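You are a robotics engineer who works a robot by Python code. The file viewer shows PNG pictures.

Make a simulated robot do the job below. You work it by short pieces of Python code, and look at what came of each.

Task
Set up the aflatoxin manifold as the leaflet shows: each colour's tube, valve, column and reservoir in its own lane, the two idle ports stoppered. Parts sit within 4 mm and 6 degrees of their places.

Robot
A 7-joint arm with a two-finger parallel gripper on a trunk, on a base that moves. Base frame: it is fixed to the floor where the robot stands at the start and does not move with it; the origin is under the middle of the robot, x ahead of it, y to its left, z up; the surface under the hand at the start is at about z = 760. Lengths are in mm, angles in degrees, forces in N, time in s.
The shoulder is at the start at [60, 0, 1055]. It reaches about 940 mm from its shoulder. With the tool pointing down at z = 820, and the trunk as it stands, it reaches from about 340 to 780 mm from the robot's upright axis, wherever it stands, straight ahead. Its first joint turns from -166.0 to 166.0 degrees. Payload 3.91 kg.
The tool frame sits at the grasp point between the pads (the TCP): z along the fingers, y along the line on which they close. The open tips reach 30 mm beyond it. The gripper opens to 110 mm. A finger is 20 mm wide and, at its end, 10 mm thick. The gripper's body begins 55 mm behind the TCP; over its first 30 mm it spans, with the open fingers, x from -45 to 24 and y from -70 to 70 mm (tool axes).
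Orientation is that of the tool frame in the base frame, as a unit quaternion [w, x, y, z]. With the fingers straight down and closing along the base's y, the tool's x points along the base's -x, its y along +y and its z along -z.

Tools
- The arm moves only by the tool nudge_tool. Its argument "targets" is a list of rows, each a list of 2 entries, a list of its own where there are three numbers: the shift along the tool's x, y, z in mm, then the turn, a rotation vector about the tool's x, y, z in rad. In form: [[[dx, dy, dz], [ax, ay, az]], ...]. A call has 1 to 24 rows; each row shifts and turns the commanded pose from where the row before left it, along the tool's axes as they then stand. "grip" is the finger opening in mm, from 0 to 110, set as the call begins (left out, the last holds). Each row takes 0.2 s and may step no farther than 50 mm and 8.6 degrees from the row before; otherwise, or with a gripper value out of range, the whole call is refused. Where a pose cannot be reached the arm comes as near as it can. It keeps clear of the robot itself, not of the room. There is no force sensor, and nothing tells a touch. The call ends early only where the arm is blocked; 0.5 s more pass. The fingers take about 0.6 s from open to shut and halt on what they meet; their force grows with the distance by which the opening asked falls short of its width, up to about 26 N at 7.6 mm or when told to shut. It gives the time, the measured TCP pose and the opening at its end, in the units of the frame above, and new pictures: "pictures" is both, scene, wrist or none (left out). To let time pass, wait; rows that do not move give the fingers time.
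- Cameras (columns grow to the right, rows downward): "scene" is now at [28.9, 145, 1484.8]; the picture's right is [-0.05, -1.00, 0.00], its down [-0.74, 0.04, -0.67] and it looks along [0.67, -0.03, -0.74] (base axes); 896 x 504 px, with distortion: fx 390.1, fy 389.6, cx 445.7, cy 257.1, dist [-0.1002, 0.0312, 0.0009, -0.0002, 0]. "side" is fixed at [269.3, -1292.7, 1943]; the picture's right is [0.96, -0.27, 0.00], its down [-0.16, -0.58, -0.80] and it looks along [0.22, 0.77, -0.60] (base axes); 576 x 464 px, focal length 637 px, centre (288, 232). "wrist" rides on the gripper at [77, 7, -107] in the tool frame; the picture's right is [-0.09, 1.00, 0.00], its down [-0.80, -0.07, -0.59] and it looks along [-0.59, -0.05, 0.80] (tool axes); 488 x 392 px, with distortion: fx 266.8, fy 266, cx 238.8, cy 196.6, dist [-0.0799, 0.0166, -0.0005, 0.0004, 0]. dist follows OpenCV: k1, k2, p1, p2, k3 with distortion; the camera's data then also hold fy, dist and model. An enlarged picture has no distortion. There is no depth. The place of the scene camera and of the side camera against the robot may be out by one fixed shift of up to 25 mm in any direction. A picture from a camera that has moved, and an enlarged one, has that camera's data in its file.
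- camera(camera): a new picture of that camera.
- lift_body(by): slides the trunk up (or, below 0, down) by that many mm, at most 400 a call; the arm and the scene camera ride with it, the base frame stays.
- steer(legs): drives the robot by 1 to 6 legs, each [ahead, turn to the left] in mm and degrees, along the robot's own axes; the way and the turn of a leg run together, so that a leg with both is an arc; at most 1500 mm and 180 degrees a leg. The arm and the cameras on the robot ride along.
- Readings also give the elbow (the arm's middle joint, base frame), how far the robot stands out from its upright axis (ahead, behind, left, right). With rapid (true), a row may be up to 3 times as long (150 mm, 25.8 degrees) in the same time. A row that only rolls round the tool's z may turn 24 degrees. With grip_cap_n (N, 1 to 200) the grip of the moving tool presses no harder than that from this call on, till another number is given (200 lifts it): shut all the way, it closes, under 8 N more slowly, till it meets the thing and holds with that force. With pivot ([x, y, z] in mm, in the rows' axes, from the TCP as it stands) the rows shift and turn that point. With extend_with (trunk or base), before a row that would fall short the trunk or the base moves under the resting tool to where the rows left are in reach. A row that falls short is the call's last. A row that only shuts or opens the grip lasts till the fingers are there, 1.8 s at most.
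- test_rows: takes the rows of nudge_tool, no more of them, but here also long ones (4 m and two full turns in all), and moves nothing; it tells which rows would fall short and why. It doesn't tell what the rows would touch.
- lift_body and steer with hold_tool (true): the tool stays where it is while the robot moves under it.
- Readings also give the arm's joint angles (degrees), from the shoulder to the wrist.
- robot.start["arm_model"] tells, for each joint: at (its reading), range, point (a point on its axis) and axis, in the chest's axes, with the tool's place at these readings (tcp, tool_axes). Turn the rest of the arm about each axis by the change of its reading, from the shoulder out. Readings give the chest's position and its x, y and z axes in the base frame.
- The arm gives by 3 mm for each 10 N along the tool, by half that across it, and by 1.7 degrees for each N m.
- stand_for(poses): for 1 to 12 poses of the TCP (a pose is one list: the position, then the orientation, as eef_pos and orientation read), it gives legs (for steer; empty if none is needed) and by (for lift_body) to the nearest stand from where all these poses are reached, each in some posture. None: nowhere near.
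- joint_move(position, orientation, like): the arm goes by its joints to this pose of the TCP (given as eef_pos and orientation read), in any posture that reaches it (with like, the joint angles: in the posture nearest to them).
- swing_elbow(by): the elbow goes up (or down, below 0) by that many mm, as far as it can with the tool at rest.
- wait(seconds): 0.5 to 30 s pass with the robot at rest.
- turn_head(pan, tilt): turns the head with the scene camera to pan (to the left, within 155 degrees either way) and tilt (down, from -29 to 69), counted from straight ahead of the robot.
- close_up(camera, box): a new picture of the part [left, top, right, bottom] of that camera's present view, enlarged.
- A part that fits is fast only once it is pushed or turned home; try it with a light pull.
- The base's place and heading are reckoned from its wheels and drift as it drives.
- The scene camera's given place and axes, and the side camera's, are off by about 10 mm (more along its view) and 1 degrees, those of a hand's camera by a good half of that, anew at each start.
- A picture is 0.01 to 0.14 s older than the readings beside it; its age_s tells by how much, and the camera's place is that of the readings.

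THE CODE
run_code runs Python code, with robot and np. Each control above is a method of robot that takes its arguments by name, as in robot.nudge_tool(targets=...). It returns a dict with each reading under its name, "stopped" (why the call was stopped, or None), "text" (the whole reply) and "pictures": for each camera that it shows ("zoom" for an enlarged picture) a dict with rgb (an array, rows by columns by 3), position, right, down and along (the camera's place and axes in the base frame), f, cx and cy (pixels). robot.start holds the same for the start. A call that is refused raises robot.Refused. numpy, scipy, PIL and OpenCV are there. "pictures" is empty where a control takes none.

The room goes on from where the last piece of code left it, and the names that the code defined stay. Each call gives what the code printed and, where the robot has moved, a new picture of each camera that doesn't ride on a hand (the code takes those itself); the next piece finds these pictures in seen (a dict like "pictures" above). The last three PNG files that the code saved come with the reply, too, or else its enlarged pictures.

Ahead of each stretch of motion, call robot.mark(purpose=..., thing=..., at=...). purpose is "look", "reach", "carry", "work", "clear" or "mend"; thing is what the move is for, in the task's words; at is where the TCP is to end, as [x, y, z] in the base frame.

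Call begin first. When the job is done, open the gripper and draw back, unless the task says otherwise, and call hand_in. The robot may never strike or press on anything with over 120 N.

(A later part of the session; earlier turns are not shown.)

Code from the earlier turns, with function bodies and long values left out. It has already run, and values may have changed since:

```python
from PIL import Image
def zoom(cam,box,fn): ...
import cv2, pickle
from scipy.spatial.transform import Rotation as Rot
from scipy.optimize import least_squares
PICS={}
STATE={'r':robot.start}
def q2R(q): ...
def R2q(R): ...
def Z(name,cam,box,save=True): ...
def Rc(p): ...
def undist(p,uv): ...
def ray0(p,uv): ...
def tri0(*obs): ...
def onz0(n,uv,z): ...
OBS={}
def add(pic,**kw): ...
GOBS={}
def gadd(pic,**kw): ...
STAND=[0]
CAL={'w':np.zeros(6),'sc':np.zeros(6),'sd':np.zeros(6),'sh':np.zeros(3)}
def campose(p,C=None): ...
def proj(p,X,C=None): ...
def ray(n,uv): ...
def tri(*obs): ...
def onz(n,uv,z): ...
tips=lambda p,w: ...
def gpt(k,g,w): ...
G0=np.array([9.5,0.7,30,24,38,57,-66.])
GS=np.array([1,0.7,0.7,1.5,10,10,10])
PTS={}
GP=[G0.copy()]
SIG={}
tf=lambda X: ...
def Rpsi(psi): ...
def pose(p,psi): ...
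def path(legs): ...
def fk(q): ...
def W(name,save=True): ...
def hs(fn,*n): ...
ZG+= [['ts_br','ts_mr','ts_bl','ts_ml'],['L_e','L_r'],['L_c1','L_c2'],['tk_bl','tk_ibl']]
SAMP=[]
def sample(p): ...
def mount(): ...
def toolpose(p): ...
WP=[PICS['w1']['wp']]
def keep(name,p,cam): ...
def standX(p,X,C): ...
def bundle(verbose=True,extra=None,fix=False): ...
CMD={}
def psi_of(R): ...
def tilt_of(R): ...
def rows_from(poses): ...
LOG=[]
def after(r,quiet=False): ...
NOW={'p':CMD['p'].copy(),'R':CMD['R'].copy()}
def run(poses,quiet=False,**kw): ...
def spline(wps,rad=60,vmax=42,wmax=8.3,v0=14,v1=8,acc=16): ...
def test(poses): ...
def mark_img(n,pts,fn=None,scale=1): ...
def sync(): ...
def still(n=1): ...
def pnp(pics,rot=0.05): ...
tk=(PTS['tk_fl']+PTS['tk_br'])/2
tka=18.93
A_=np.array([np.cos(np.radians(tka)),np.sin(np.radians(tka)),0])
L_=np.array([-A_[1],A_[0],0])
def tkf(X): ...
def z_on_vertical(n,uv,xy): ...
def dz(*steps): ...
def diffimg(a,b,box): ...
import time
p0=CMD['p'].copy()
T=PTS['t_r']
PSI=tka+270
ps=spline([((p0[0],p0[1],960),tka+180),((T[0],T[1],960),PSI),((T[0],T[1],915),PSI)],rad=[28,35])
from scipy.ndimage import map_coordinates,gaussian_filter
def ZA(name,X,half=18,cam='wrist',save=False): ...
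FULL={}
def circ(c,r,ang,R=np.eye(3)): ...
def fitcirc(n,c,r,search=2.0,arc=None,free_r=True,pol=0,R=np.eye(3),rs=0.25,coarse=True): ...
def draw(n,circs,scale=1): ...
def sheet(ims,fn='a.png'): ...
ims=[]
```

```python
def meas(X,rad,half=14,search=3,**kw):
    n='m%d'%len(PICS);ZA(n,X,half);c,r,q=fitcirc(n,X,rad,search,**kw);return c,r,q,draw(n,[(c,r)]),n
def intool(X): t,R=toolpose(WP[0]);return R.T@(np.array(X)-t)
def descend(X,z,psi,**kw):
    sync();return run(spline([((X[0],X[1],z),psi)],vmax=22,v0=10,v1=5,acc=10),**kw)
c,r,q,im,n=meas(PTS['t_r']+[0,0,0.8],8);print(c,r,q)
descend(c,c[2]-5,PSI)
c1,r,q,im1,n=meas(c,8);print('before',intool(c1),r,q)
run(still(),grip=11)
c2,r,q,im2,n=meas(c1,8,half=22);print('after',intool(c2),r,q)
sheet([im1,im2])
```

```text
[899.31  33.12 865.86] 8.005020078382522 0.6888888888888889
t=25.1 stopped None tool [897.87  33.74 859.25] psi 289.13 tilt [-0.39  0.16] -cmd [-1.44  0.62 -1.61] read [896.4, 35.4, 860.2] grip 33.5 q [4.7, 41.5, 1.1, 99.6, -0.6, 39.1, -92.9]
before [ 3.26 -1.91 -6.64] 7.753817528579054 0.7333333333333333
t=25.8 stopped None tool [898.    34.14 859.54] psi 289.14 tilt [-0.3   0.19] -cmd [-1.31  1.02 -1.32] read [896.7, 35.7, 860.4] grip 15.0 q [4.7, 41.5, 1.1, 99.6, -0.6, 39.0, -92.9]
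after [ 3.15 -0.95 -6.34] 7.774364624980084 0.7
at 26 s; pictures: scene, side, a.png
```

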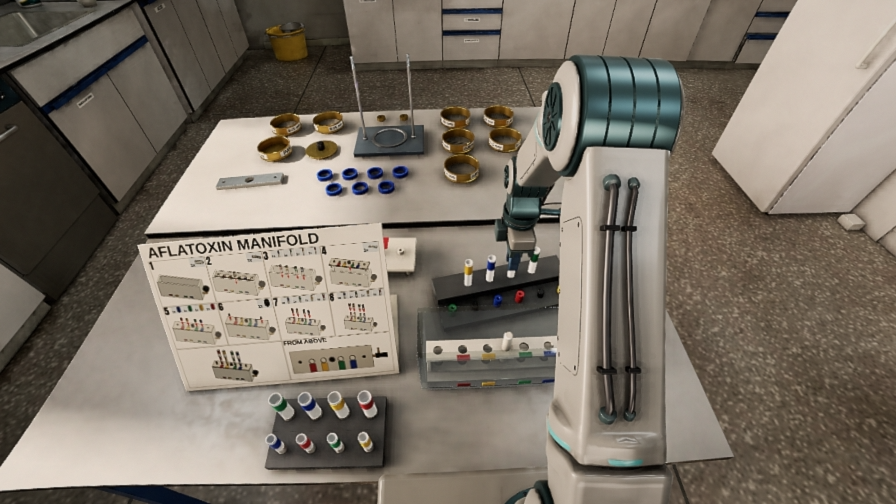

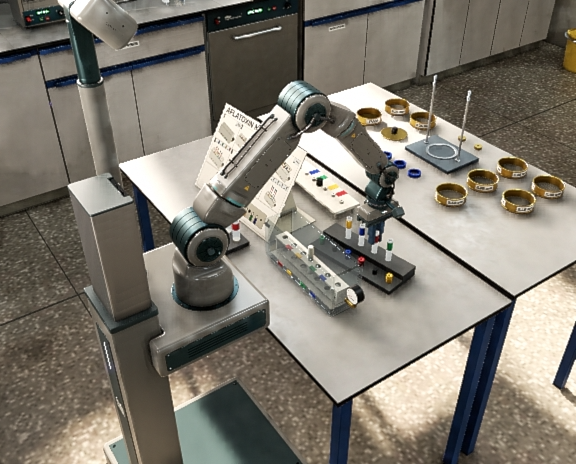

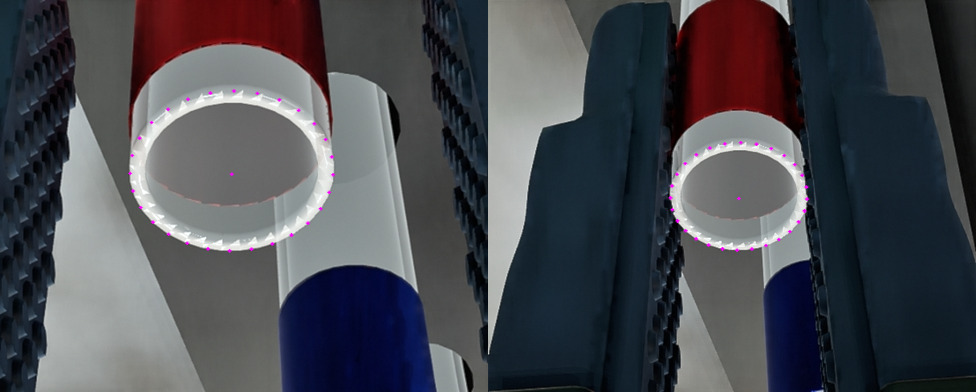

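```python
S_=np.array([s[0] for s in SAMP]);print(S_.mean(0),S_.std(0));print(np.array([(s[1]*Rot.from_matrix(mount()[1]).inv()).as_rotvec(degrees=True) for s in SAMP]).std(0))
MT=[np.array([77.2,6.9,-107.0]),mount()[1]]
COR={}
def sid(p): return tuple(np.round(p['wp']['position'],1))+tuple(np.round(p['tcp'],1))
def fused(p):
    if '_f' not in p:
        Rw=Rc(p['wp'])@MT[1].T;tw=np.array(p['wp']['position'])-Rw@MT[0]
        R=Rot.from_matrix(np.array([Rw,p['Rt']])).mean([0.7,0.3]).as_matrix()
        p['_f']=(0.5*(tw+p['tcp']),R)
    return p['_f']
def tpose(p,cor=None):
    t,R=fused(p);c=(COR if cor is None else cor).get(sid(p))
    if c is not None: t=t+c[:3];R=Rot.from_rotvec(np.radians(c[3:])).as_matrix()@R
    return t,R
def campose(p,C=None):
    C=C or CAL
    k={'wrist':'w','scene':'sc','side':'sd'}[p['cam']]
    if k=='w':
        t,Rt=tpose(p,C.get('cor'));R=Rt@MT[1];o=t+Rt@MT[0]
    else: R=Rc(p);o=np.array(p['position'],float)
    o=o+R@C[k][:3]
    if k!='w': o=o+C['sh']
    R=R@Rot.from_rotvec(np.radians(C[k][3:])).as_matrix()
    key='st%d'%p['stand']
    if k!='sd' and key in C:
        s=C[key];Rz=Rot.from_euler('z',s[2],degrees=True).as_matrix();c=np.array([*p['chest'][:2],0])
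        o=Rz@(o-c)+c+[s[0],s[1],0];R=Rz@R
    return o,R
def intool(X,n='wlast'): t,R=tpose(PICS[n]);return R.T@(np.array(X)-t)
def fromtool(v,n='wlast'): t,R=tpose(PICS[n]);return t+R@np.array(v)
def after(r,quiet=False):
    STATE['r']=r
    w=robot.camera(camera='wrist')['pictures']['wrist']
    WP[0]={k:w[k] for k in ('position','right','down','along')}
    p=keep('wlast',w,'wrist');sample(p)
    t,R=tpose(p);NOW['p'],NOW['R']=t,R
    LOG.append((CMD['p'].copy(),CMD['R'].copy(),p))
    if not quiet: print('t=%.1f'%r['time'],r['stopped'] or '','tool',t,'psi %.2f'%psi_of(R),'tilt',tilt_of(R),'-cmd',t-CMD['p'],'grip',r['grip_width'],'q',np.round(r['joint angles']).astype(int).tolist())
    return r
def sync():
    NOW['p'],NOW['R']=tpose(PICS['wlast']);CMD['p'],CMD['R']=NOW['p'].copy(),NOW['R'].copy()
def bundle(verbose=True,extra=None):
    names=[k for k,v in OBS.items() if len(v)>1]
    stands=sorted({PICS[n]['stand'] for v in OBS.values() for n in v}-{STAND[0]})
    X0=np.array([PTS[k] if k in PTS else tri(*OBS[k].items())[0] for k in names])
    idx={k:i for i,k in enumerate(names)}
    pics=sorted({n for k in names for n in OBS[k]})
    sids=sorted({sid(PICS[n]) for n in pics if PICS[n]['cam']=='wrist'})
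    per={n:([idx[k] for k in names if n in OBS[k]],np.array([OBS[k][n] for k in names if n in OBS[k]],float),np.array([SIG.get(k,1.) for k in names if n in OBS[k]])) for n in pics}
    ns=len(stands);o1=28+3*ns;o2=o1+6*len(sids)
    def unpack(x):
        C={'w':x[:6],'sc':x[6:12],'sd':x[12:18],'sh':x[18:21]}
        for i,s in enumerate(stands): C['st%d'%s]=x[28+3*i:31+3*i]
        C['cor']={s:x[o1+6*i:o1+6*i+6] for i,s in enumerate(sids)}
        return C,x[21:28],x[o2:].reshape(-1,3)
    pri=np.r_[[4]*3,[.5]*3,7,7,12,[.8]*3,7,7,12,[.8]*3,[12]*3]
    def f(x,rep=False):
        C,g,X=unpack(x);r=[x[:21]/pri,(g-G0)/GS,(x[o1:o2].reshape(-1,6)/[.55,.55,.55,.06,.06,.06]).ravel()]
        for s in stands: r.append(C['st%d'%s]/[10,10,1])
        for n,(ii,uv,sg) in per.items():
            p=PICS[n];e=proj(p,X[ii],C)-uv
            s=(0.8 if p['cam']=='wrist' else 1.2)*sg
            r.append((e/s[:,None]).ravel())
            if rep and any(np.linalg.norm(e,axis=1)>2.5*s): print(n,{names[i]:ee.round(0).tolist() for i,ee,ss in zip(ii,e,s) if np.linalg.norm(ee)>2.5*ss},end='; ')
        for k,v in GOBS.items():
            for n,uv in v.items():
                p=PICS[n];t,R=tpose(p,C['cor']);e=proj(p,standX(p,t+R@gpt(k,g,p['gw']),C),C)[0]-uv
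                r.append(e/(2 if p['cam']=='wrist' else 3))
                if rep and np.linalg.norm(e)>2.5: print('  g',k,n,e.round(1))
        for grp in ZG:
            z=np.array([X[idx[k],2] for k in grp if k in idx])
            if len(z)>1: r.append((z-z.mean())/0.15)
        if extra: r.append(extra({k:X[i] for k,i in idx.items()}))
        return np.concatenate(r)
    x0=np.r_[CAL['w'],CAL['sc'],CAL['sd'],CAL['sh'],GP[0],np.concatenate([CAL.get('st%d'%s,np.zeros(3)) for s in stands]),np.concatenate([COR.get(s,np.zeros(6)) for s in sids]),X0.ravel()]
    s=least_squares(f,x0,loss='soft_l1',f_scale=1.5,max_nfev=12)
    C,g,X=unpack(s.x);COR.update(C.pop('cor'));CAL.clear();CAL.update(C);GP[0]=g
    for k,i in idx.items(): PTS[k]=X[i]
    if verbose:
        f(s.x,True);print('\n',CAL,g,'cost',s.cost)
        cov=np.linalg.inv(s.jac.T@s.jac);print('sd',np.sqrt(np.diag(cov))[:6]);print(s.x[o1:o2].reshape(-1,6))
for k,rad in [('t_g',8),('t_r',8),('t_b',8),('v_r',8),('v_b',8)]:
    n='w8_'+k;c,r,q=fitcirc(n,PTS[k],rad,3,rs=1);OBS[k][n]=proj(PICS[n],c)[0]
add('w5_r',tk_fl=(355,95));SIG['tk_fl']=3
t0=time.time();bundle();print(time.time()-t0)
for k in ['t_r','t_g','v_r','rk_top','tk_bl','tk_br','tk_fl']: print(k,PTS[k])
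for z in (-6.3,-5,-3.5):
    c,r,q,im,n=meas(fromtool([1.5,0,z]),8);print(intool(c),r,q)
```

```text
[  77.01    6.47 -107.22] [1.75 0.72 0.95]
[0.08 0.06 0.09]
sc_rack {'rk_cB': [3.0, -2.0]}; sd_rack {'rk_cC': [-4.0, -1.0]}; w0_cols {'cs_fr': [1.0, 3.0]};   g pPa sc_grip [ 2.6 -0.3]
  g oMa sd_grip [ 1.6 -3.1]
  g oMb sd_grip [ 0.1 -2.9]

 {'w': array([-2.26, -3.11,  3.54, -0.73,  0.1 ,  0.37]), 'sc': array([ 4.85, -1.59,  8.77, -0.5 , -0.64,  0.05]), 'sd': array([ 1.44,  0.74, -5.05,  0.35, -0.77, -0.46]), 'sh': array([14.3 , -9.83, -1.59]), 'st0': array([-0.96, -5.15,  0.38])} [  9.63   0.77  30.15  23.27  25.14  45.8  -63.72] cost 73.1586757158868
sd [0.15 0.44 0.78 0.07 0.06 0.06]
[[ 0.37 -0.03  0.13  0.01 -0.02  0.  ]
 [-0.02 -0.12 -0.09 -0.01  0.    0.01]
 [ 0.12 -0.23 -0.13 -0.06 -0.    0.05]
 [-0.27 -1.04 -0.84  0.    0.   -0.01]
 [ 0.1  -0.35  0.47 -0.05  0.01  0.01]
 [-0.03 -0.38 -0.44 -0.01  0.02 -0.01]]
14.594189405441284
t_r [898.65  32.61 865.21]
t_g [923.99 -10.6  865.19]
v_r [847.12   2.06 801.93]
rk_top [ 981.96 -234.64  860.8 ]
tk_bl [692.86 172.99 894.32]
tk_br [ 796.6  -129.29  894.3 ]
tk_fl [599.29 140.73 894.33]
[ 3.03 -0.01 -6.31] 7.764913267338624 0.6555555555555556
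[ 2.01 -0.05 -5.  ] 7.880418070316843 0.6666666666666666
[ 0.86 -0.15 -3.5 ] 7.9788945203668655 0.6444444444444445
at 26 s; pictures: 101_zoom.png, 102_zoom.png, 103_zoom.png
```

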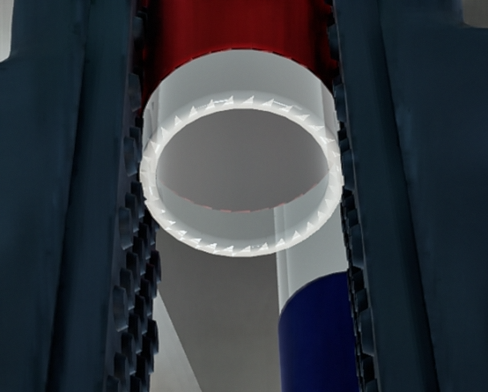

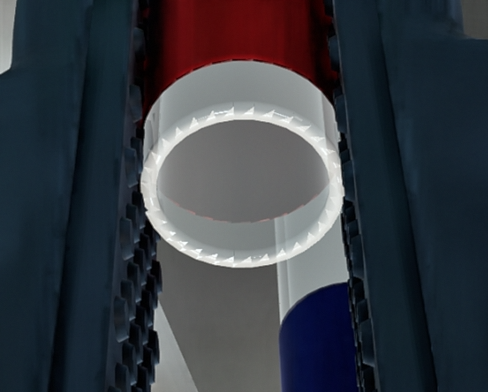

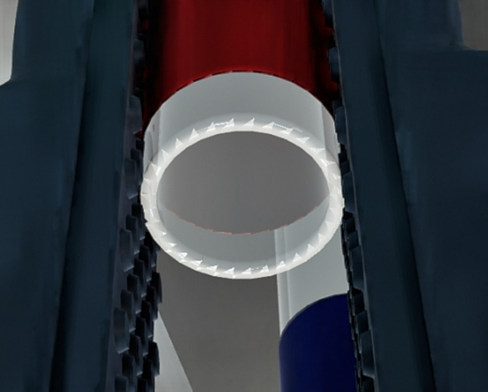

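```python
def T4(p,R): T=np.eye(4);T[:3,:3]=R;T[:3,3]=p;return T
def oldpose(wp,ns):
    t=np.mean([s[0] for s in SAMP[:ns]],0);R=Rot.concatenate([s[1] for s in SAMP[:ns]]).mean().as_matrix()
    Rt=Rc(wp)@R.T;return T4(np.array(wp['position'])-Rt@t,Rt)
T0=oldpose(PICS['w1']['wp'],2);Tt=T0.copy();prev=T0.copy();syn=[0,1,1,1,1,1,0,0,1,0];CH=[]
print(len(LOG),len(SAMP))
for i,l in enumerate(LOG):
    st=oldpose(LOG[i-1][2],2+i) if syn[i] else prev
    en=T4(l[0],l[1]);Tt=Tt@np.linalg.inv(st)@en;prev=en
    Rw=Rc(l[2])@MT[1].T;tw=np.array(l[2]['position'])-Rw@MT[0];CH.append((Tt.copy(),tw,Rw,np.array(l[3])))
    print(i,Tt[:3,3],'cam',tw-Tt[:3,3],'read',np.array(l[3])-Tt[:3,3],'rot',Rot.from_matrix(Rw@Tt[:3,:3].T).as_rotvec(degrees=True),'cmd tilt',tilt_of(Tt[:3,:3]))
```

```text
10 12
0 [ 980.34 -235.43  945.  ] cam [ 0.94 -0.94  1.32] read [ 1.36 -0.07 -0.3 ] rot [-0.02  0.11  0.12] cmd tilt [0. 0.]
1 [ 980.83 -233.91  852.18] cam [2.15 0.38 0.45] read [1.27 1.31 1.42] rot [-0.08  0.18  0.03] cmd tilt [0.11 0.08]
2 [ 980.83 -233.91  852.18] cam [2.4  0.76 0.14] read [1.57 1.81 1.12] rot [-0.09  0.2   0.04] cmd tilt [0.11 0.08]
3 [696.68   4.95 999.42] cam [2.58 0.86 0.45] read [1.32 2.35 0.38] rot [-0.07 -0.1   0.01] cmd tilt [0.17 0.12]
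4 [696.7    5.61 871.48] cam [2.83 0.51 0.23] read [ 2.3   0.89 -0.68] rot [-0.13  0.22  0.12] cmd tilt [-0.06  0.08]
5 [696.74   5.63 861.98] cam [3.07 1.22 4.22] read [-0.24  0.87  3.02] rot [-0.11  0.01  0.18] cmd tilt [-0.06  0.08]
6 [696.73   5.62 864.48] cam [3.18 1.31 1.62] read [-0.13  0.98  0.42] rot [-0.11  0.01  0.18] cmd tilt [-0.06  0.08]
7 [895.74  30.98 915.82] cam [ 2.56 -0.22  0.57] read [ 2.66  1.02 -0.42] rot [-0.29 -0.1  -0.12] cmd tilt [0.26 0.14]
8 [896.73  34.24 860.7 ] cam [ 1.37 -0.04 -1.15] read [-0.33  1.16 -0.5 ] rot [-0.12  0.28  0.09] cmd tilt [-0.11  0.29]
9 [896.73  34.24 860.7 ] cam [ 1.62  0.21 -0.94] read [-0.03  1.46 -0.3 ] rot [-0.09  0.19  0.09] cmd tilt [-0.11  0.29]
at 26 s; pictures: none, as the robot has not moved
```

```python
CHAIN=[CH[-1][0].copy()]
GS_=[(c[0],0.5*(c[1]+c[3]),c[2]) for i,c in enumerate(CH) if i not in (2,5,6,9)]
G=[np.eye(4)]
def fitG():
    c0=np.array([800,0,900.])
    def mk(x): R=Rot.from_rotvec(np.radians(x[3:])).as_matrix();return T4(c0+x[:3]-R@c0,R)
    def f(x):
        g=mk(x);r=[]
        for T,t,R in GS_:
            U=g@T;r+=[(U[:3,3]-t)/0.7,Rot.from_matrix(U[:3,:3]@R.T).as_rotvec(degrees=True)/0.15]
        return np.concatenate(r)
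    x=least_squares(f,np.zeros(6),loss='soft_l1').x;G[0]=mk(x);U=G[0]@CHAIN[0];CMD['p'],CMD['R']=U[:3,3].copy(),U[:3,:3].copy();return x
print(fitG(),CMD['p'],tilt_of(CMD['R']),psi_of(CMD['R']))
def readpose(p):
    Rw=Rc(p['wp'])@MT[1].T;tw=np.array(p['wp']['position'])-Rw@MT[0]
    return 0.5*(tw+p['tcp']),Rot.from_matrix(np.array([Rw,p['Rt']])).mean([0.7,0.3]).as_matrix()
FUS={}
def fused(p):
    s=sid(p)
    if s not in FUS: FUS[s]=readpose(p)
    return FUS[s]
def run(poses,quiet=False,free=True,**kw):
    rows=rows_from(poses)
    r=robot.nudge_tool(targets=rows,**kw)
    for d,w in rows: CHAIN[0]=CHAIN[0]@T4(d,Rot.from_rotvec(w).as_matrix())
    CMD['p'],CMD['R']=np.array(poses[-1][0],float),poses[-1][1]
    if r['stopped']: print('STOPPED',r['text'])
    STATE['r']=r
    w=robot.camera(camera='wrist')['pictures']['wrist']
    WP[0]={k:w[k] for k in ('position','right','down','along')}
    p=keep('wlast',w,'wrist');sample(p);t,R=readpose(p);err=t-CMD['p'];NOW['err']=err
    if free and np.linalg.norm(err)<3:
        if np.linalg.norm(GS_[-1][0][:3,3]-CHAIN[0][:3,3])>15: GS_.append((CHAIN[0].copy(),t,R))
        t=0.55*t+0.45*CMD['p']
    FUS[sid(p)]=(t,R);NOW['p'],NOW['R']=t,R
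    LOG.append((CMD['p'].copy(),CMD['R'].copy(),{k:v for k,v in p.items() if k!='rgb'}))
    if not quiet: print('t=%.1f'%r['time'],'cmd',CMD['p'],'err',err,'psi %.2f'%psi_of(R),'tilt',tilt_of(R),'grip',r['grip_width'],'q',np.round(r['joint angles']).astype(int).tolist())
    if r['stopped']: raise RuntimeError('stopped')
    return r
def sync(): fitG()
def lane(s,z): return np.array([*(tk+s*L_)[:2],z])
LANE={'r':80,'y':34,'g':-34,'b':-80}
off=np.array([1.5,0,0])
def over(X,psi,off): return np.array(X)-Rpsi(psi)@np.array([off[0],off[1],0])
g=over(lane(80,0),PSI,off);p0=CMD['p']
ps=spline([((p0[0],p0[1],1015),PSI),((g[0],g[1],1015),PSI),((g[0],g[1],945),PSI)],rad=[55,35],v0=10,vmax=40);print(len(ps))
robot.mark(purpose='carry',thing='red tube',at=[float(g[0]),float(g[1]),872])
run(ps)
W('w9');Z('sd9','side',[255,200,395,320]);
```

```text
[ 1.77  0.66  0.11 -0.14  0.09 -0.  ] [898.44  34.8  860.57] [-0.2   0.15] 289.0474377729993
14
t=29.0 cmd [671.5   82.71 945.  ] err [-0.72  1.7  -0.16] psi 289.14 tilt [-0.09  0.15] grip 14.7 q [-9, 12, 7, 134, -2, 34, -73]
at 29 s; pictures: scene, side, w9.png, sd9.png
```

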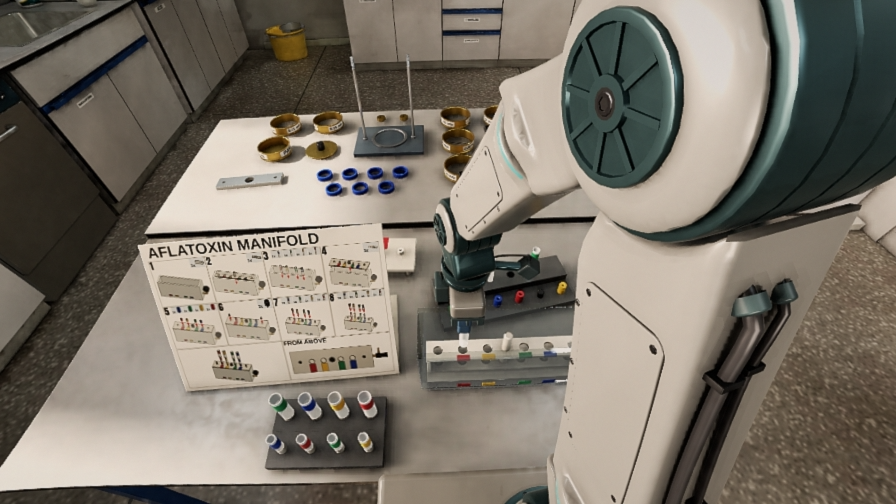

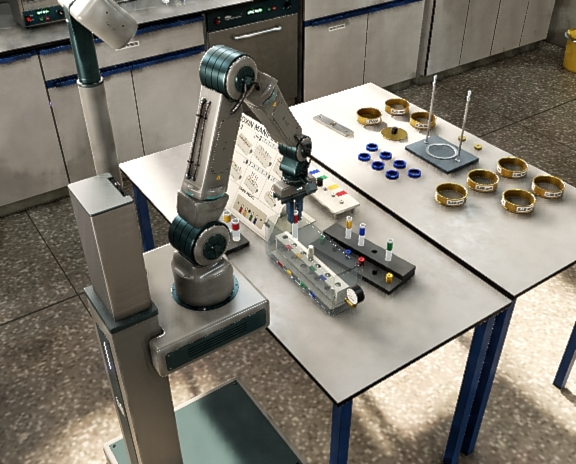

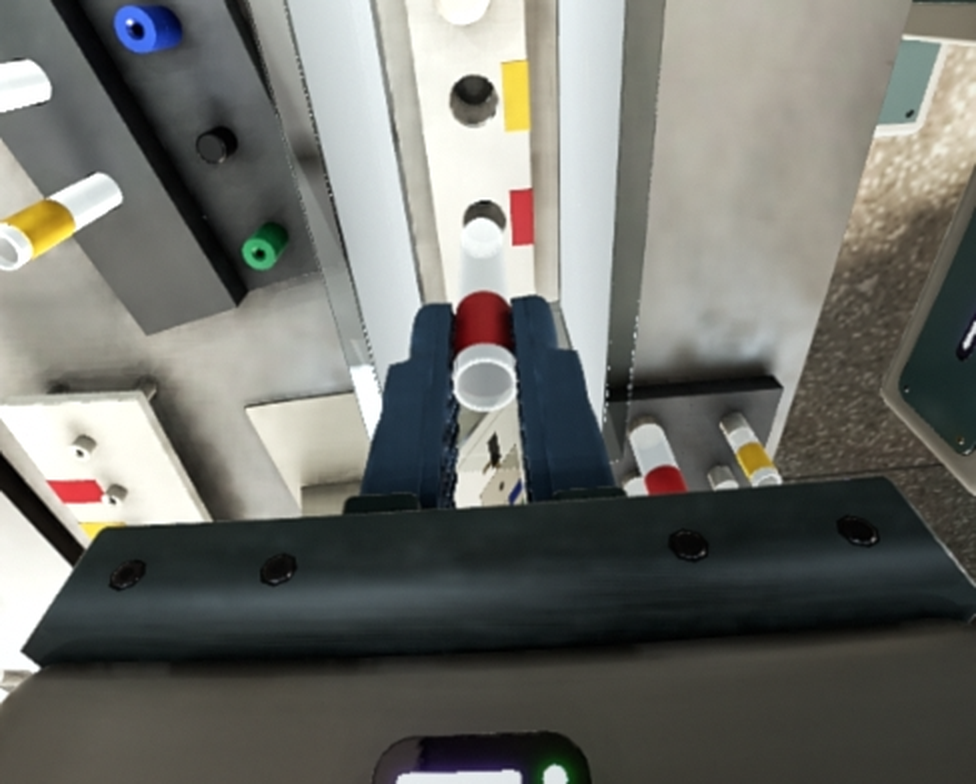

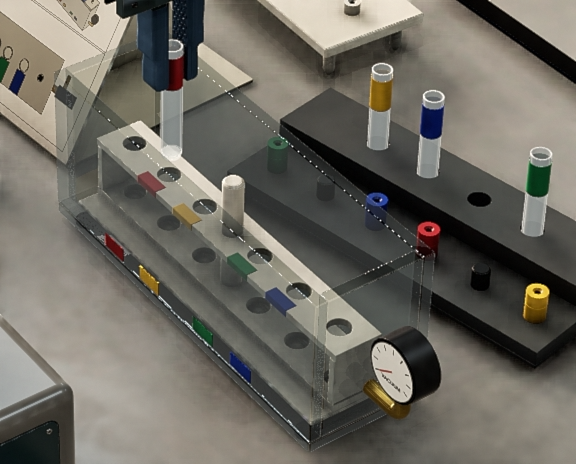

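```python
FULL['scene']=keep('fs',seen['scene'],'scene');FULL['side']=keep('fd',seen['side'],'side')
ZH=829.0
cy,r,q,im1,n=meas(lane(34,ZH),9.2,rs=1);print('hole y',tkf(cy),r,q)
cr,r,q,im2,n2=meas(cy+46*L_,r,half=20,search=1.5,arc=[PSI-70,PSI+70],free_r=False);print('hole r',tkf(cr),r,q,intool(cr))
ct,r,q,im3,n=meas(fromtool([1.5,0,-4]),8);print('top',intool(ct),r,q)
sheet([im1,im2,im3])
p=ZA('s9',fromtool([0,0,80]),50,'scene');mark_img('s9',[fromtool([1.5,0,z]) for z in (30,60,96)]+[cr,cy]+[fromtool([x,y,30]) for x in(-10,10) for y in (17,)],'b.png');
```

```text
hole y [ -1.25  35.37 829.  ] 9.048628118833433 0.9333333333333333
hole r [ -1.43  81.18 829.  ] 9.047625064626107 0.9714285714285714 [  1.67   1.3  115.91]
top [ 4.14 -0.73 -4.01] 7.919334581604335 0.37777777777777777
at 29 s; pictures: a.png, b.png
```

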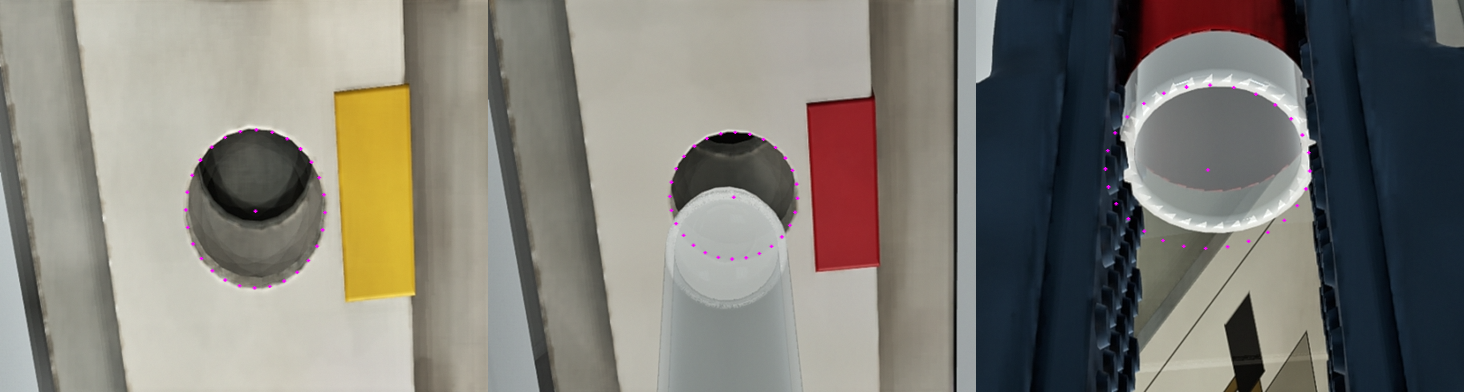

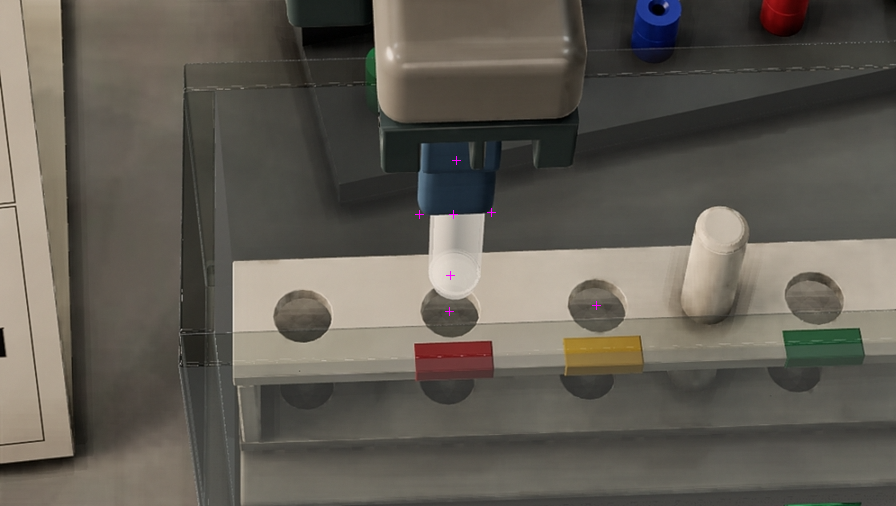

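```python
ims=[]
for z in (92,95,98):
    c,r,q=fitcirc(n2,fromtool([2.3,0,z]),7.9,1.2,arc=[PSI-80,PSI+80],pol=-1);print(z,intool(c),r,q);ims.append(draw(n2,[(c,r)]))
uv=proj(PICS[n2],c)[0]
X,e=tri((n2,uv),('s9',(454.5,275.5)));print(intool(X),e)
X,e=tri((n2,uv),('sd9',(172,151)));print(intool(X),e)
print('holes by scene',tkf(onz('s9',(450,312),ZH)),tkf(onz('s9',(597,305.5),ZH)),tkf(onz('s9',(302.5,316),ZH)),tkf(onz('s9',(814,298),ZH)))
ct,r,q,im3,n=meas(fromtool([2.2,0,-5.2]),7.9,search=.6);print('top',intool(ct),r,q)
sheet([ims[1],im3])
```

```text
92 [ 3.89  0.23 92.  ] 7.463250228132425 0.825
95 [ 2.79  0.15 95.  ] 7.546284402182411 0.9
98 [ 1.62  0.11 98.  ] 7.6858629168877135 0.725
[ 2.75  0.3  95.48] [0.2, 0.2]
[ 3.33 -0.11 94.47] [0.5, 0.5]
holes by scene [ -1.94  80.86 829.  ] [ -1.35  34.99 829.  ] [ -1.67 126.74 829.  ] [ -1.18 -32.84 829.  ]
top [ 2.42  0.24 -5.2 ] 7.981062325656293 0.18888888888888888
at 29 s; pictures: a.png
```

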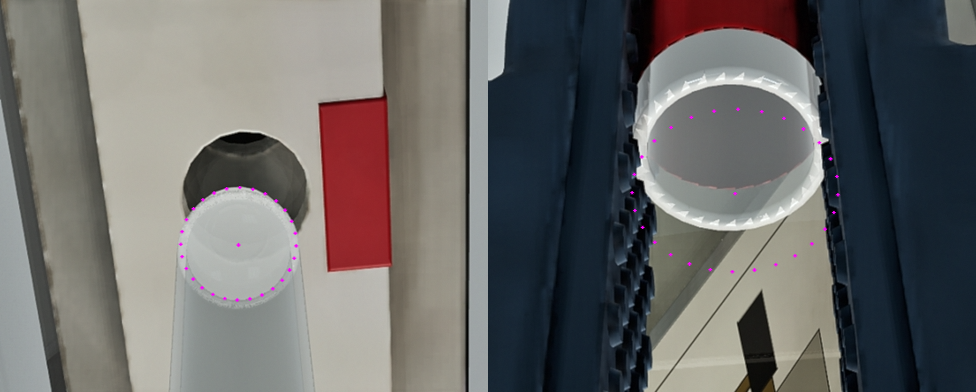

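```python
ims=[]
for z in (-3,-1,1):
    g0=onz(n,(733-488,150),fromtool([0,0,z])[2]);c,r,q=fitcirc(n,g0,7.9,.6);print(intool(c),r,q);ims.append(draw(n,[(c,r)]))
uv=proj(PICS[n],c)[0];X,e=tri((n,uv),('sd9',(175.5,45)));print(intool(X),e)
ZA('sd9b',fromtool([0,0,50]),70,'side');sheet([ims[1],mark_img('sd9b',[fromtool([2.2,0,-1]),fromtool([2.7,0,95]),fromtool([10,8,30]),fromtool([10,-8,30])])])
```

```text
[ 4.55  0.13 -3.01] 7.633272856597076 0.6
[ 3.07  0.03 -1.01] 7.782281902890134 0.5666666666666667
[ 1.59 -0.06  1.  ] 7.932238094964728 0.5777777777777777
[ 5.2  -0.4  -2.03] [1.2, 1.2]
at 29 s; pictures: a.png
```

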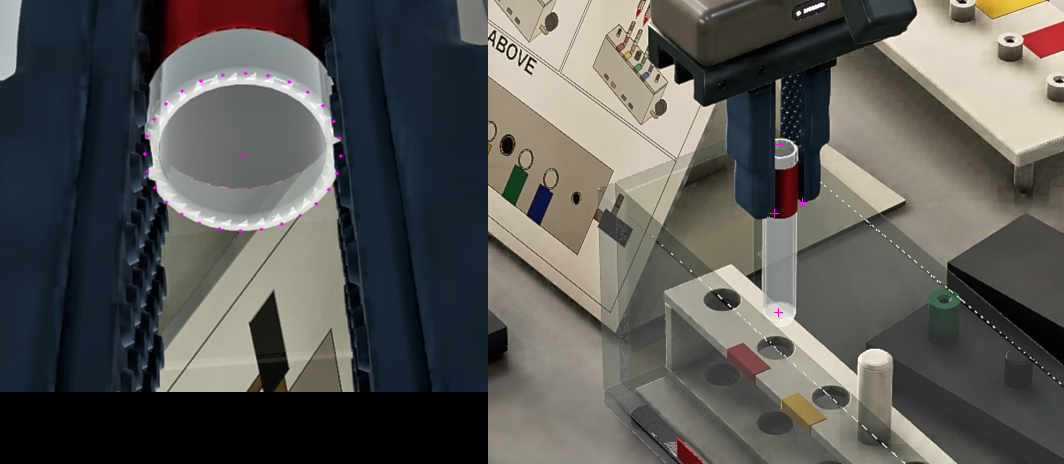

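```python
def shift_tool(v): return NOW['R']@np.array([v[0],v[1],0])*[1,1,0]
def vert(dxy,zs,blend=2):
    p0=CMD['p'].copy();out=[]
    for i,z in enumerate(zs):
        f=min(1,(i+1)/blend);out.append((np.array([p0[0]+f*dxy[0],p0[1]+f*dxy[1],z]),CMD['R'].copy()))
    return out
run(vert(shift_tool([-1.0,1.1]),[939,932,927,922,916,906,895,888,882,877]),grip=0)
def held(r0=7.88,z=0,x=2,half=14):
    n='m%d'%len(PICS);ZA(n,fromtool([x,0,z]),half);best=None
    for dzz in (-4,0,4):
        c,r,q=fitcirc(n,fromtool([x,0,z+dzz]),r0,1.8,R=NOW['R'],pol=-1)
        if best is None or q>best[2]: best=(c,r,q)
    c,r,q=best;o=campose(PICS[n])[0];c2=o+(c-o)*r0/r
    return intool(c2),q,draw(n,[(c,r,NOW['R'])])
h,q,im=held();print(h,q)
ZA('s10',fromtool([0,0,70]),60,'scene');sheet([im,PICS['s10']['rgb']])
```

```text
t=31.4 cmd [670.13  83.29 877.  ] err [ 0.31  1.07 -0.06] psi 289.09 tilt [-0.07  0.26] grip 14.1 q [-10, 22, 5, 136, -5, 22, -70]
[ 1.68 -0.07  0.9 ] 0.5333333333333333
at 31 s; pictures: scene, side, a.png
```

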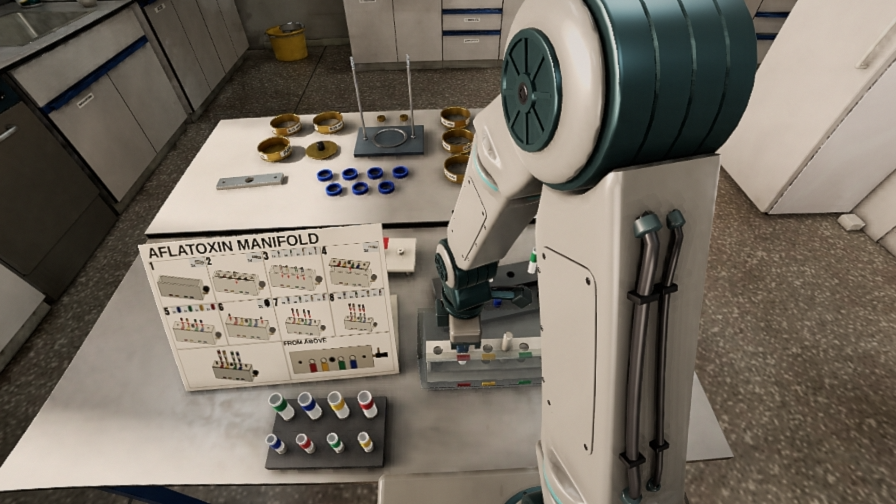

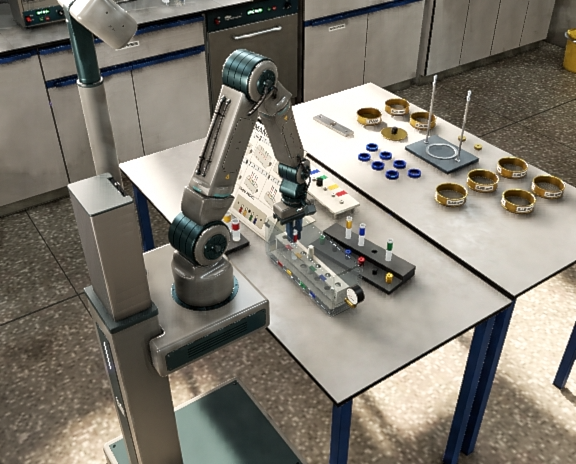

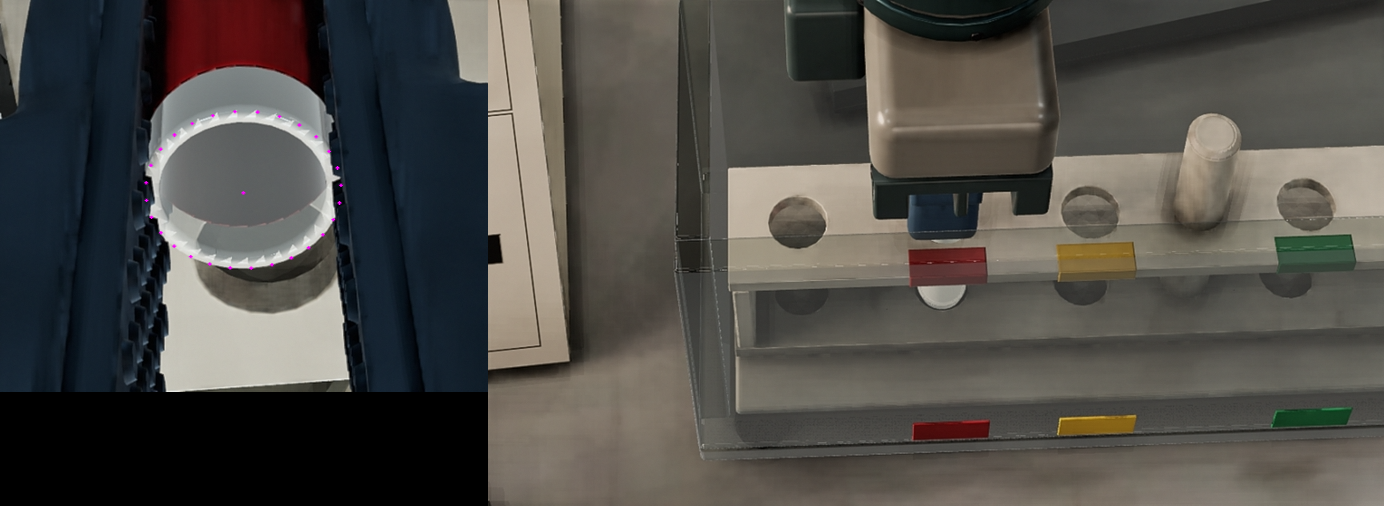

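```python
run(vert([0,0],[874,871.5,869.5]),free=False)
h,q,im=held();print(h,q);sheet([im])
```

```text
t=32.2 cmd [670.13  83.29 869.5 ] err [0.02 0.98 7.61] psi 289.05 tilt [0.11 0.16] grip 14.1 q [-10, 22, 5, 136, -5, 21, -70]
[ 1.61 -0.08  0.99] 0.5222222222222223
at 32 s; pictures: scene, side, a.png
```

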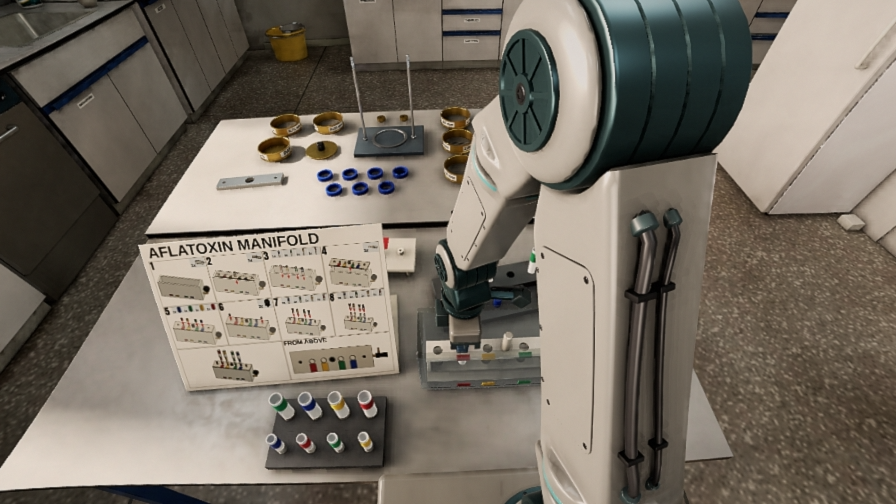

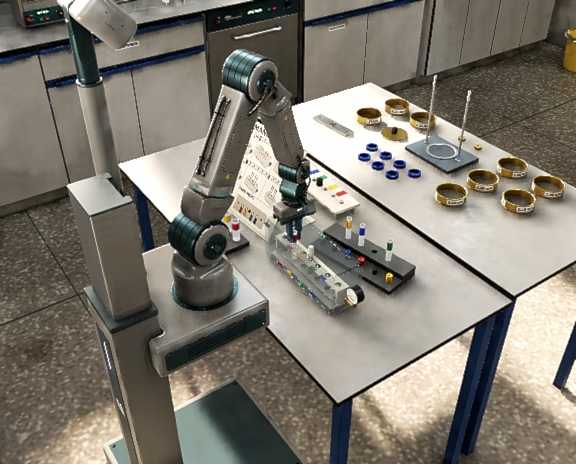

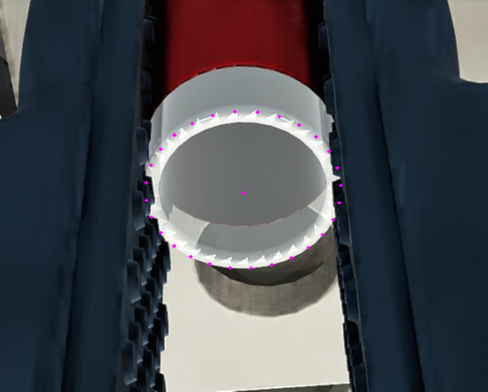

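```python
for a,b in [((429,317),(233,264)),((483,369),(167,304)),((353,245),(326,205))]: print(tri(('sc_rack',a),('sd_rack',b)))
ZA('s11',lane(70,790),25,'scene');ZA('d11',lane(70,790),40,'side')
X=tri(('sc_rack',(429,317)),('sd_rack',(233,264)))[0]
im=cv2.resize(PICS['sc_rack']['rgb'][280:400,390:520],None,fx=4,fy=4,interpolation=cv2.INTER_CUBIC)
sheet([PICS['s11']['rgb'],im],'a.png');sheet([PICS['d11']['rgb']],'b.png')
print([proj(PICS['sc_rack'],X-[0,0,d])[0] for d in (0,4,8)])
```

```text
(array([ 951.22, -248.68,  768.99]), [0.1, 0.1])
(array([ 908.52, -265.7 ,  769.05]), [0.2, 0.2])
(array([1013.75, -222.76,  769.36]), [0.2, 0.2])
[array([429.03, 317.1 ]), array([427.33, 323.33]), array([425.63, 329.54])]
at 32 s; pictures: a.png, b.png
```

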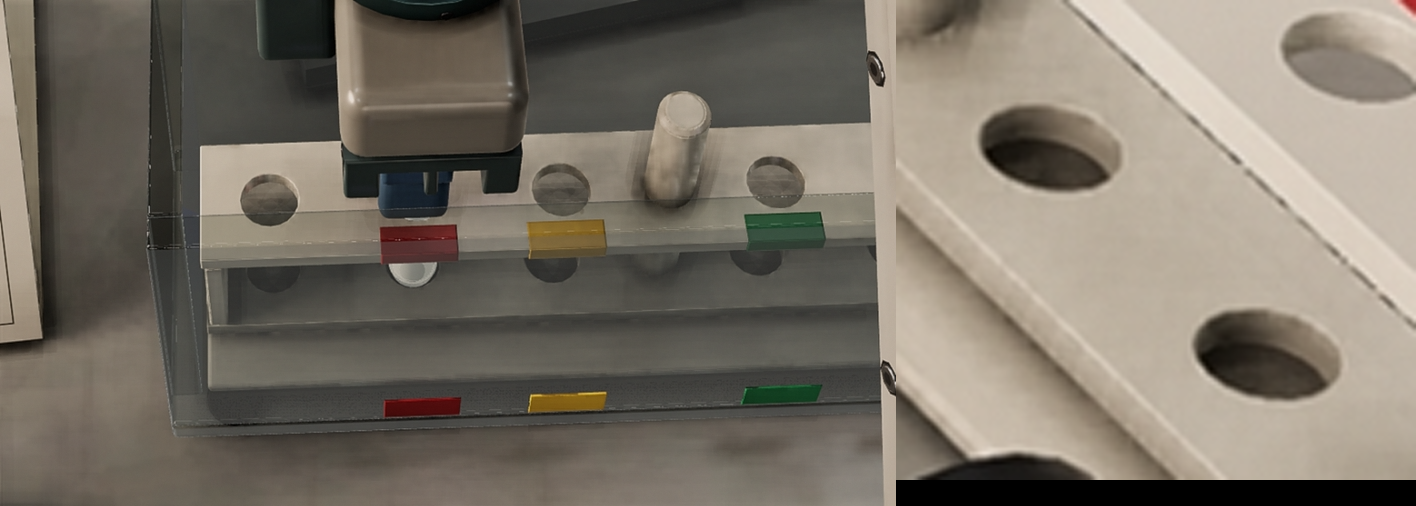

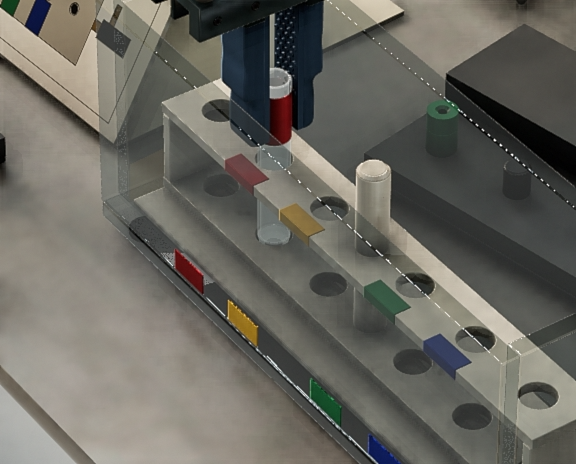

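```python
c,r,q=fitcirc('sc_rack',X,9,1.5,rs=1);print('lower hole radius',r,q)
c,r,q=fitcirc('sc_rack',PTS['rk_h2'],9,1.5,rs=1);print('upper hole radius',r,q)
print('tube end by tool',tkf(fromtool([2.75,.2,95.4])))
C=[]
for s in (127,35,-33):
    c,r,q=fitcirc('s11',lane(s,782.6)-1.5*A_,8.8,1.5,arc=[tka+90,tka+270]);print('low',tkf(c),r,q);C.append((c,r))
    c,r,q=fitcirc('s11',lane(s,829)-1.5*A_,9,1.5);print('up',tkf(c),r,q);C.append((c,r))
c,r,q=fitcirc('s11',lane(81,782.6)-1.5*A_,7.8,1.5,arc=[tka+90,tka+270],pol=-1);print('tube',tkf(c),r,q);C.append((c,r))
im=cv2.resize(PICS['s11']['rgb'][240:310,370:460],None,fx=7,fy=7,interpolation=cv2.INTER_CUBIC)
im=np.clip((im.astype(float)-40)*1.7,0,255).astype(np.uint8)
im2=cv2.resize(PICS['d11']['rgb'][195:265,235:325],None,fx=7,fy=7,interpolation=cv2.INTER_CUBIC)
im2=np.clip((im2.astype(float)-40)*1.9,0,255).astype(np.uint8)
sheet([im,im2],'a.png')
for s in (127,35,-33):
    c,r,q=fitcirc('d11',lane(s,782.6)-1.5*A_,8.8,2.5);print('side low',tkf(c),r,q)
c,r,q=fitcirc('d11',lane(81,782.6)-1.5*A_,7.6,2.5,pol=-1);print('side tube',tkf(c),r,q)
```

```text
lower hole radius 8.908140841600215 0.43333333333333335
upper hole radius 8.951522449765754 0.2777777777777778
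tube end by tool [ -0.7   80.87 781.71]
low [ -1.34 126.46 782.6 ] 8.8589698572933 0.5555555555555556
up [ -1.33 126.66 829.  ] 9.036096202903737 0.7111111111111111
low [ -1.05  34.71 782.6 ] 8.899531985628215 0.7111111111111111
up [ -1.07  34.79 829.  ] 9.106951840048483 0.7888888888888889
low [ -0.98 -33.17 782.6 ] 8.83035349862616 0.7555555555555555
up [ -0.88 -33.05 829.  ] 9.091432070094475 0.7444444444444445
tube [ -2.32  80.61 782.6 ] 7.374843630536179 0.6666666666666666
side low [ -2.04 124.91 782.6 ] 8.30083800866557 0.07777777777777778
side low [ -1.36  34.55 782.6 ] 9.010664815205883 0.4444444444444444
side low [ -1.18 -33.42 782.6 ] 8.99474410323171 0.4
side tube [ -1.18  80.62 782.6 ] 8.027066703050378 0.3111111111111111
at 32 s; pictures: a.png
```

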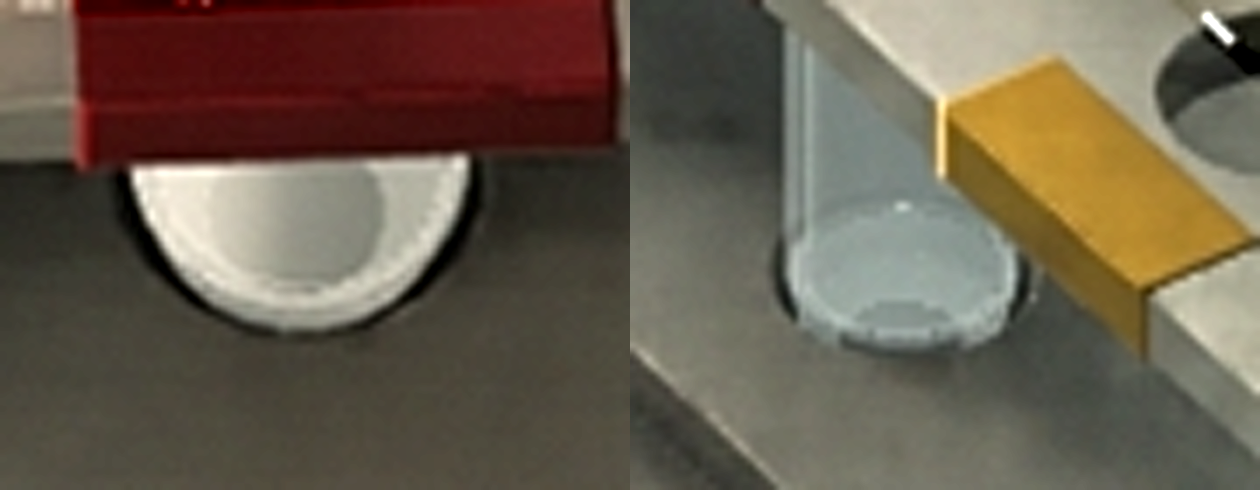

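```python
z0=NOW['p'][2];W('wa',False)
run(vert([0,0],[875,879.5]),free=False);W('wb',False)
print('rise',NOW['p'][2]-z0)
h,q,im=held();print(h,q)
sheet([PICS['wa']['rgb'],PICS['wb']['rgb'],im])
```

```text
t=32.9 cmd [670.13  83.29 879.5 ] err [-0.26  0.61  1.07] psi 289.08 tilt [-0.15  0.19] grip 14.1 q [-10, 22, 6, 136, -5, 22, -70]
rise 3.457313219647858
[ 1.62 -0.07  0.96] 0.5666666666666667
at 33 s; pictures: scene, side, a.png
```

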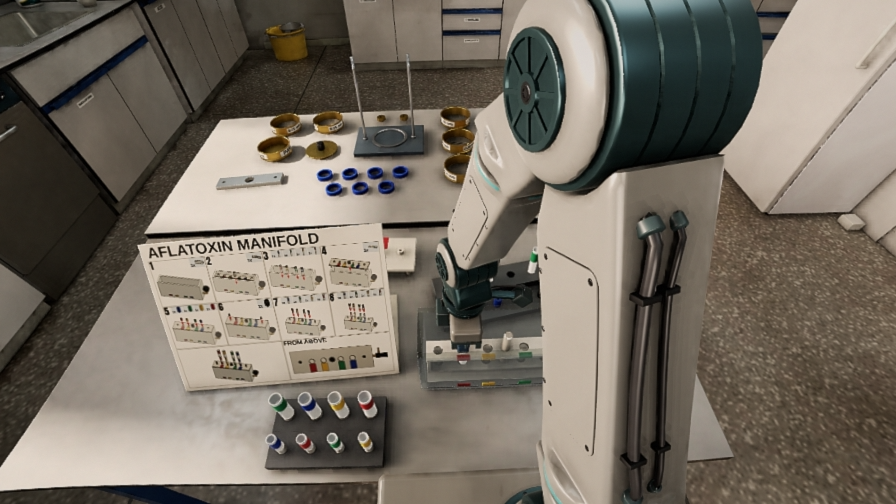

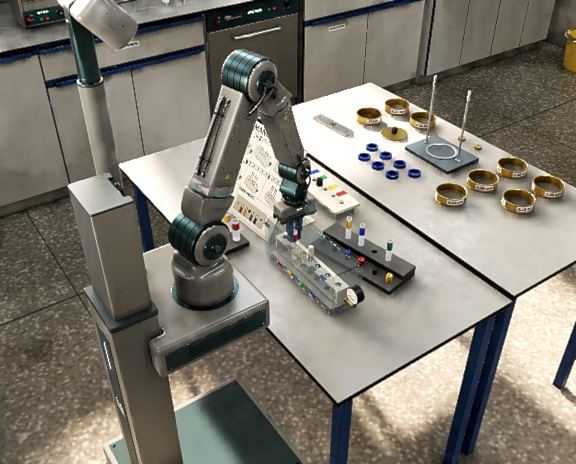

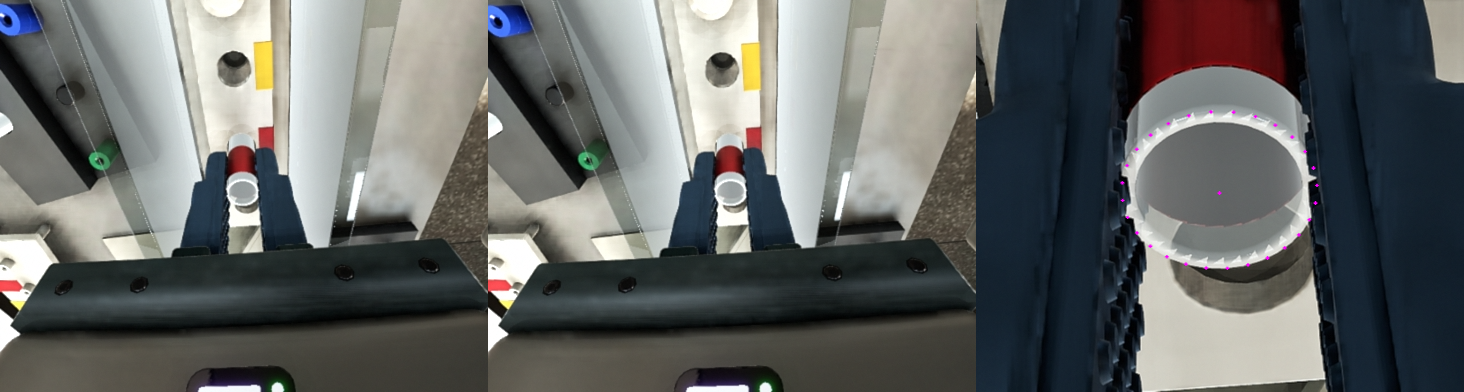

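```python
run(vert([0,0],[877,875.5]),free=False)
h,q,im=held();print(h,q)
robot.mark(purpose='clear',thing='red tube',at=[670,83,950])
run(vert([0,0],[876.5]),grip=28,free=False)
h,q,im2=held();print(h,q)
def goto_pick(X,psi,zup,zh,thing,zg,grip=None,rad=(28,35)):
    fitG();p0=CMD['p'].copy();ps0=psi_of(CMD['R']);ps0+=360*round((psi-ps0)/360) if abs(psi-ps0)>181 else 0
    robot.mark(purpose='reach',thing=thing,at=[float(X[0]),float(X[1]),float(zg)])
    ps=spline([((p0[0],p0[1],zup),ps0),((X[0],X[1],zup),psi),((X[0],X[1],zh),psi)],rad=list(rad))
    return run(ps,**({'grip':grip} if grip else {}))
goto_pick(PTS['t_y'],PSI,958,908,'yellow tube',860)
c,r,q,im3,n=meas(PTS['t_y'],8);print(c-PTS['t_y'],r,q)
sheet([im,im2,im3]);ZA('s12',lane(40,830),70,'scene',True);
```

```text
t=33.5 cmd [670.13  83.29 875.5 ] err [1.4  0.88 1.47] psi 289.13 tilt [-0.01  0.25] grip 14.1 q [-10, 22, 5, 136, -5, 21, -70]
[ 1.6  -0.07  0.99] 0.5333333333333333
t=34.1 cmd [670.13  83.29 876.5 ] err [1.3  0.95 0.34] psi 289.13 tilt [-0.03  0.19] grip 28.4 q [-10, 22, 5, 136, -5, 21, -70]
[ 2.53  0.04 -0.34] 0.7555555555555555
t=36.6 cmd [848.   118.47 908.  ] err [0.69 1.74 1.8 ] psi 289.13 tilt [-0.02  0.2 ] grip 28.4 q [-4, 35, 3, 102, -2, 43, -81]
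[-0.29  1.16  0.  ] 7.97707151041512 0.7222222222222222
at 37 s; pictures: scene, side, a.png, s12.png
```

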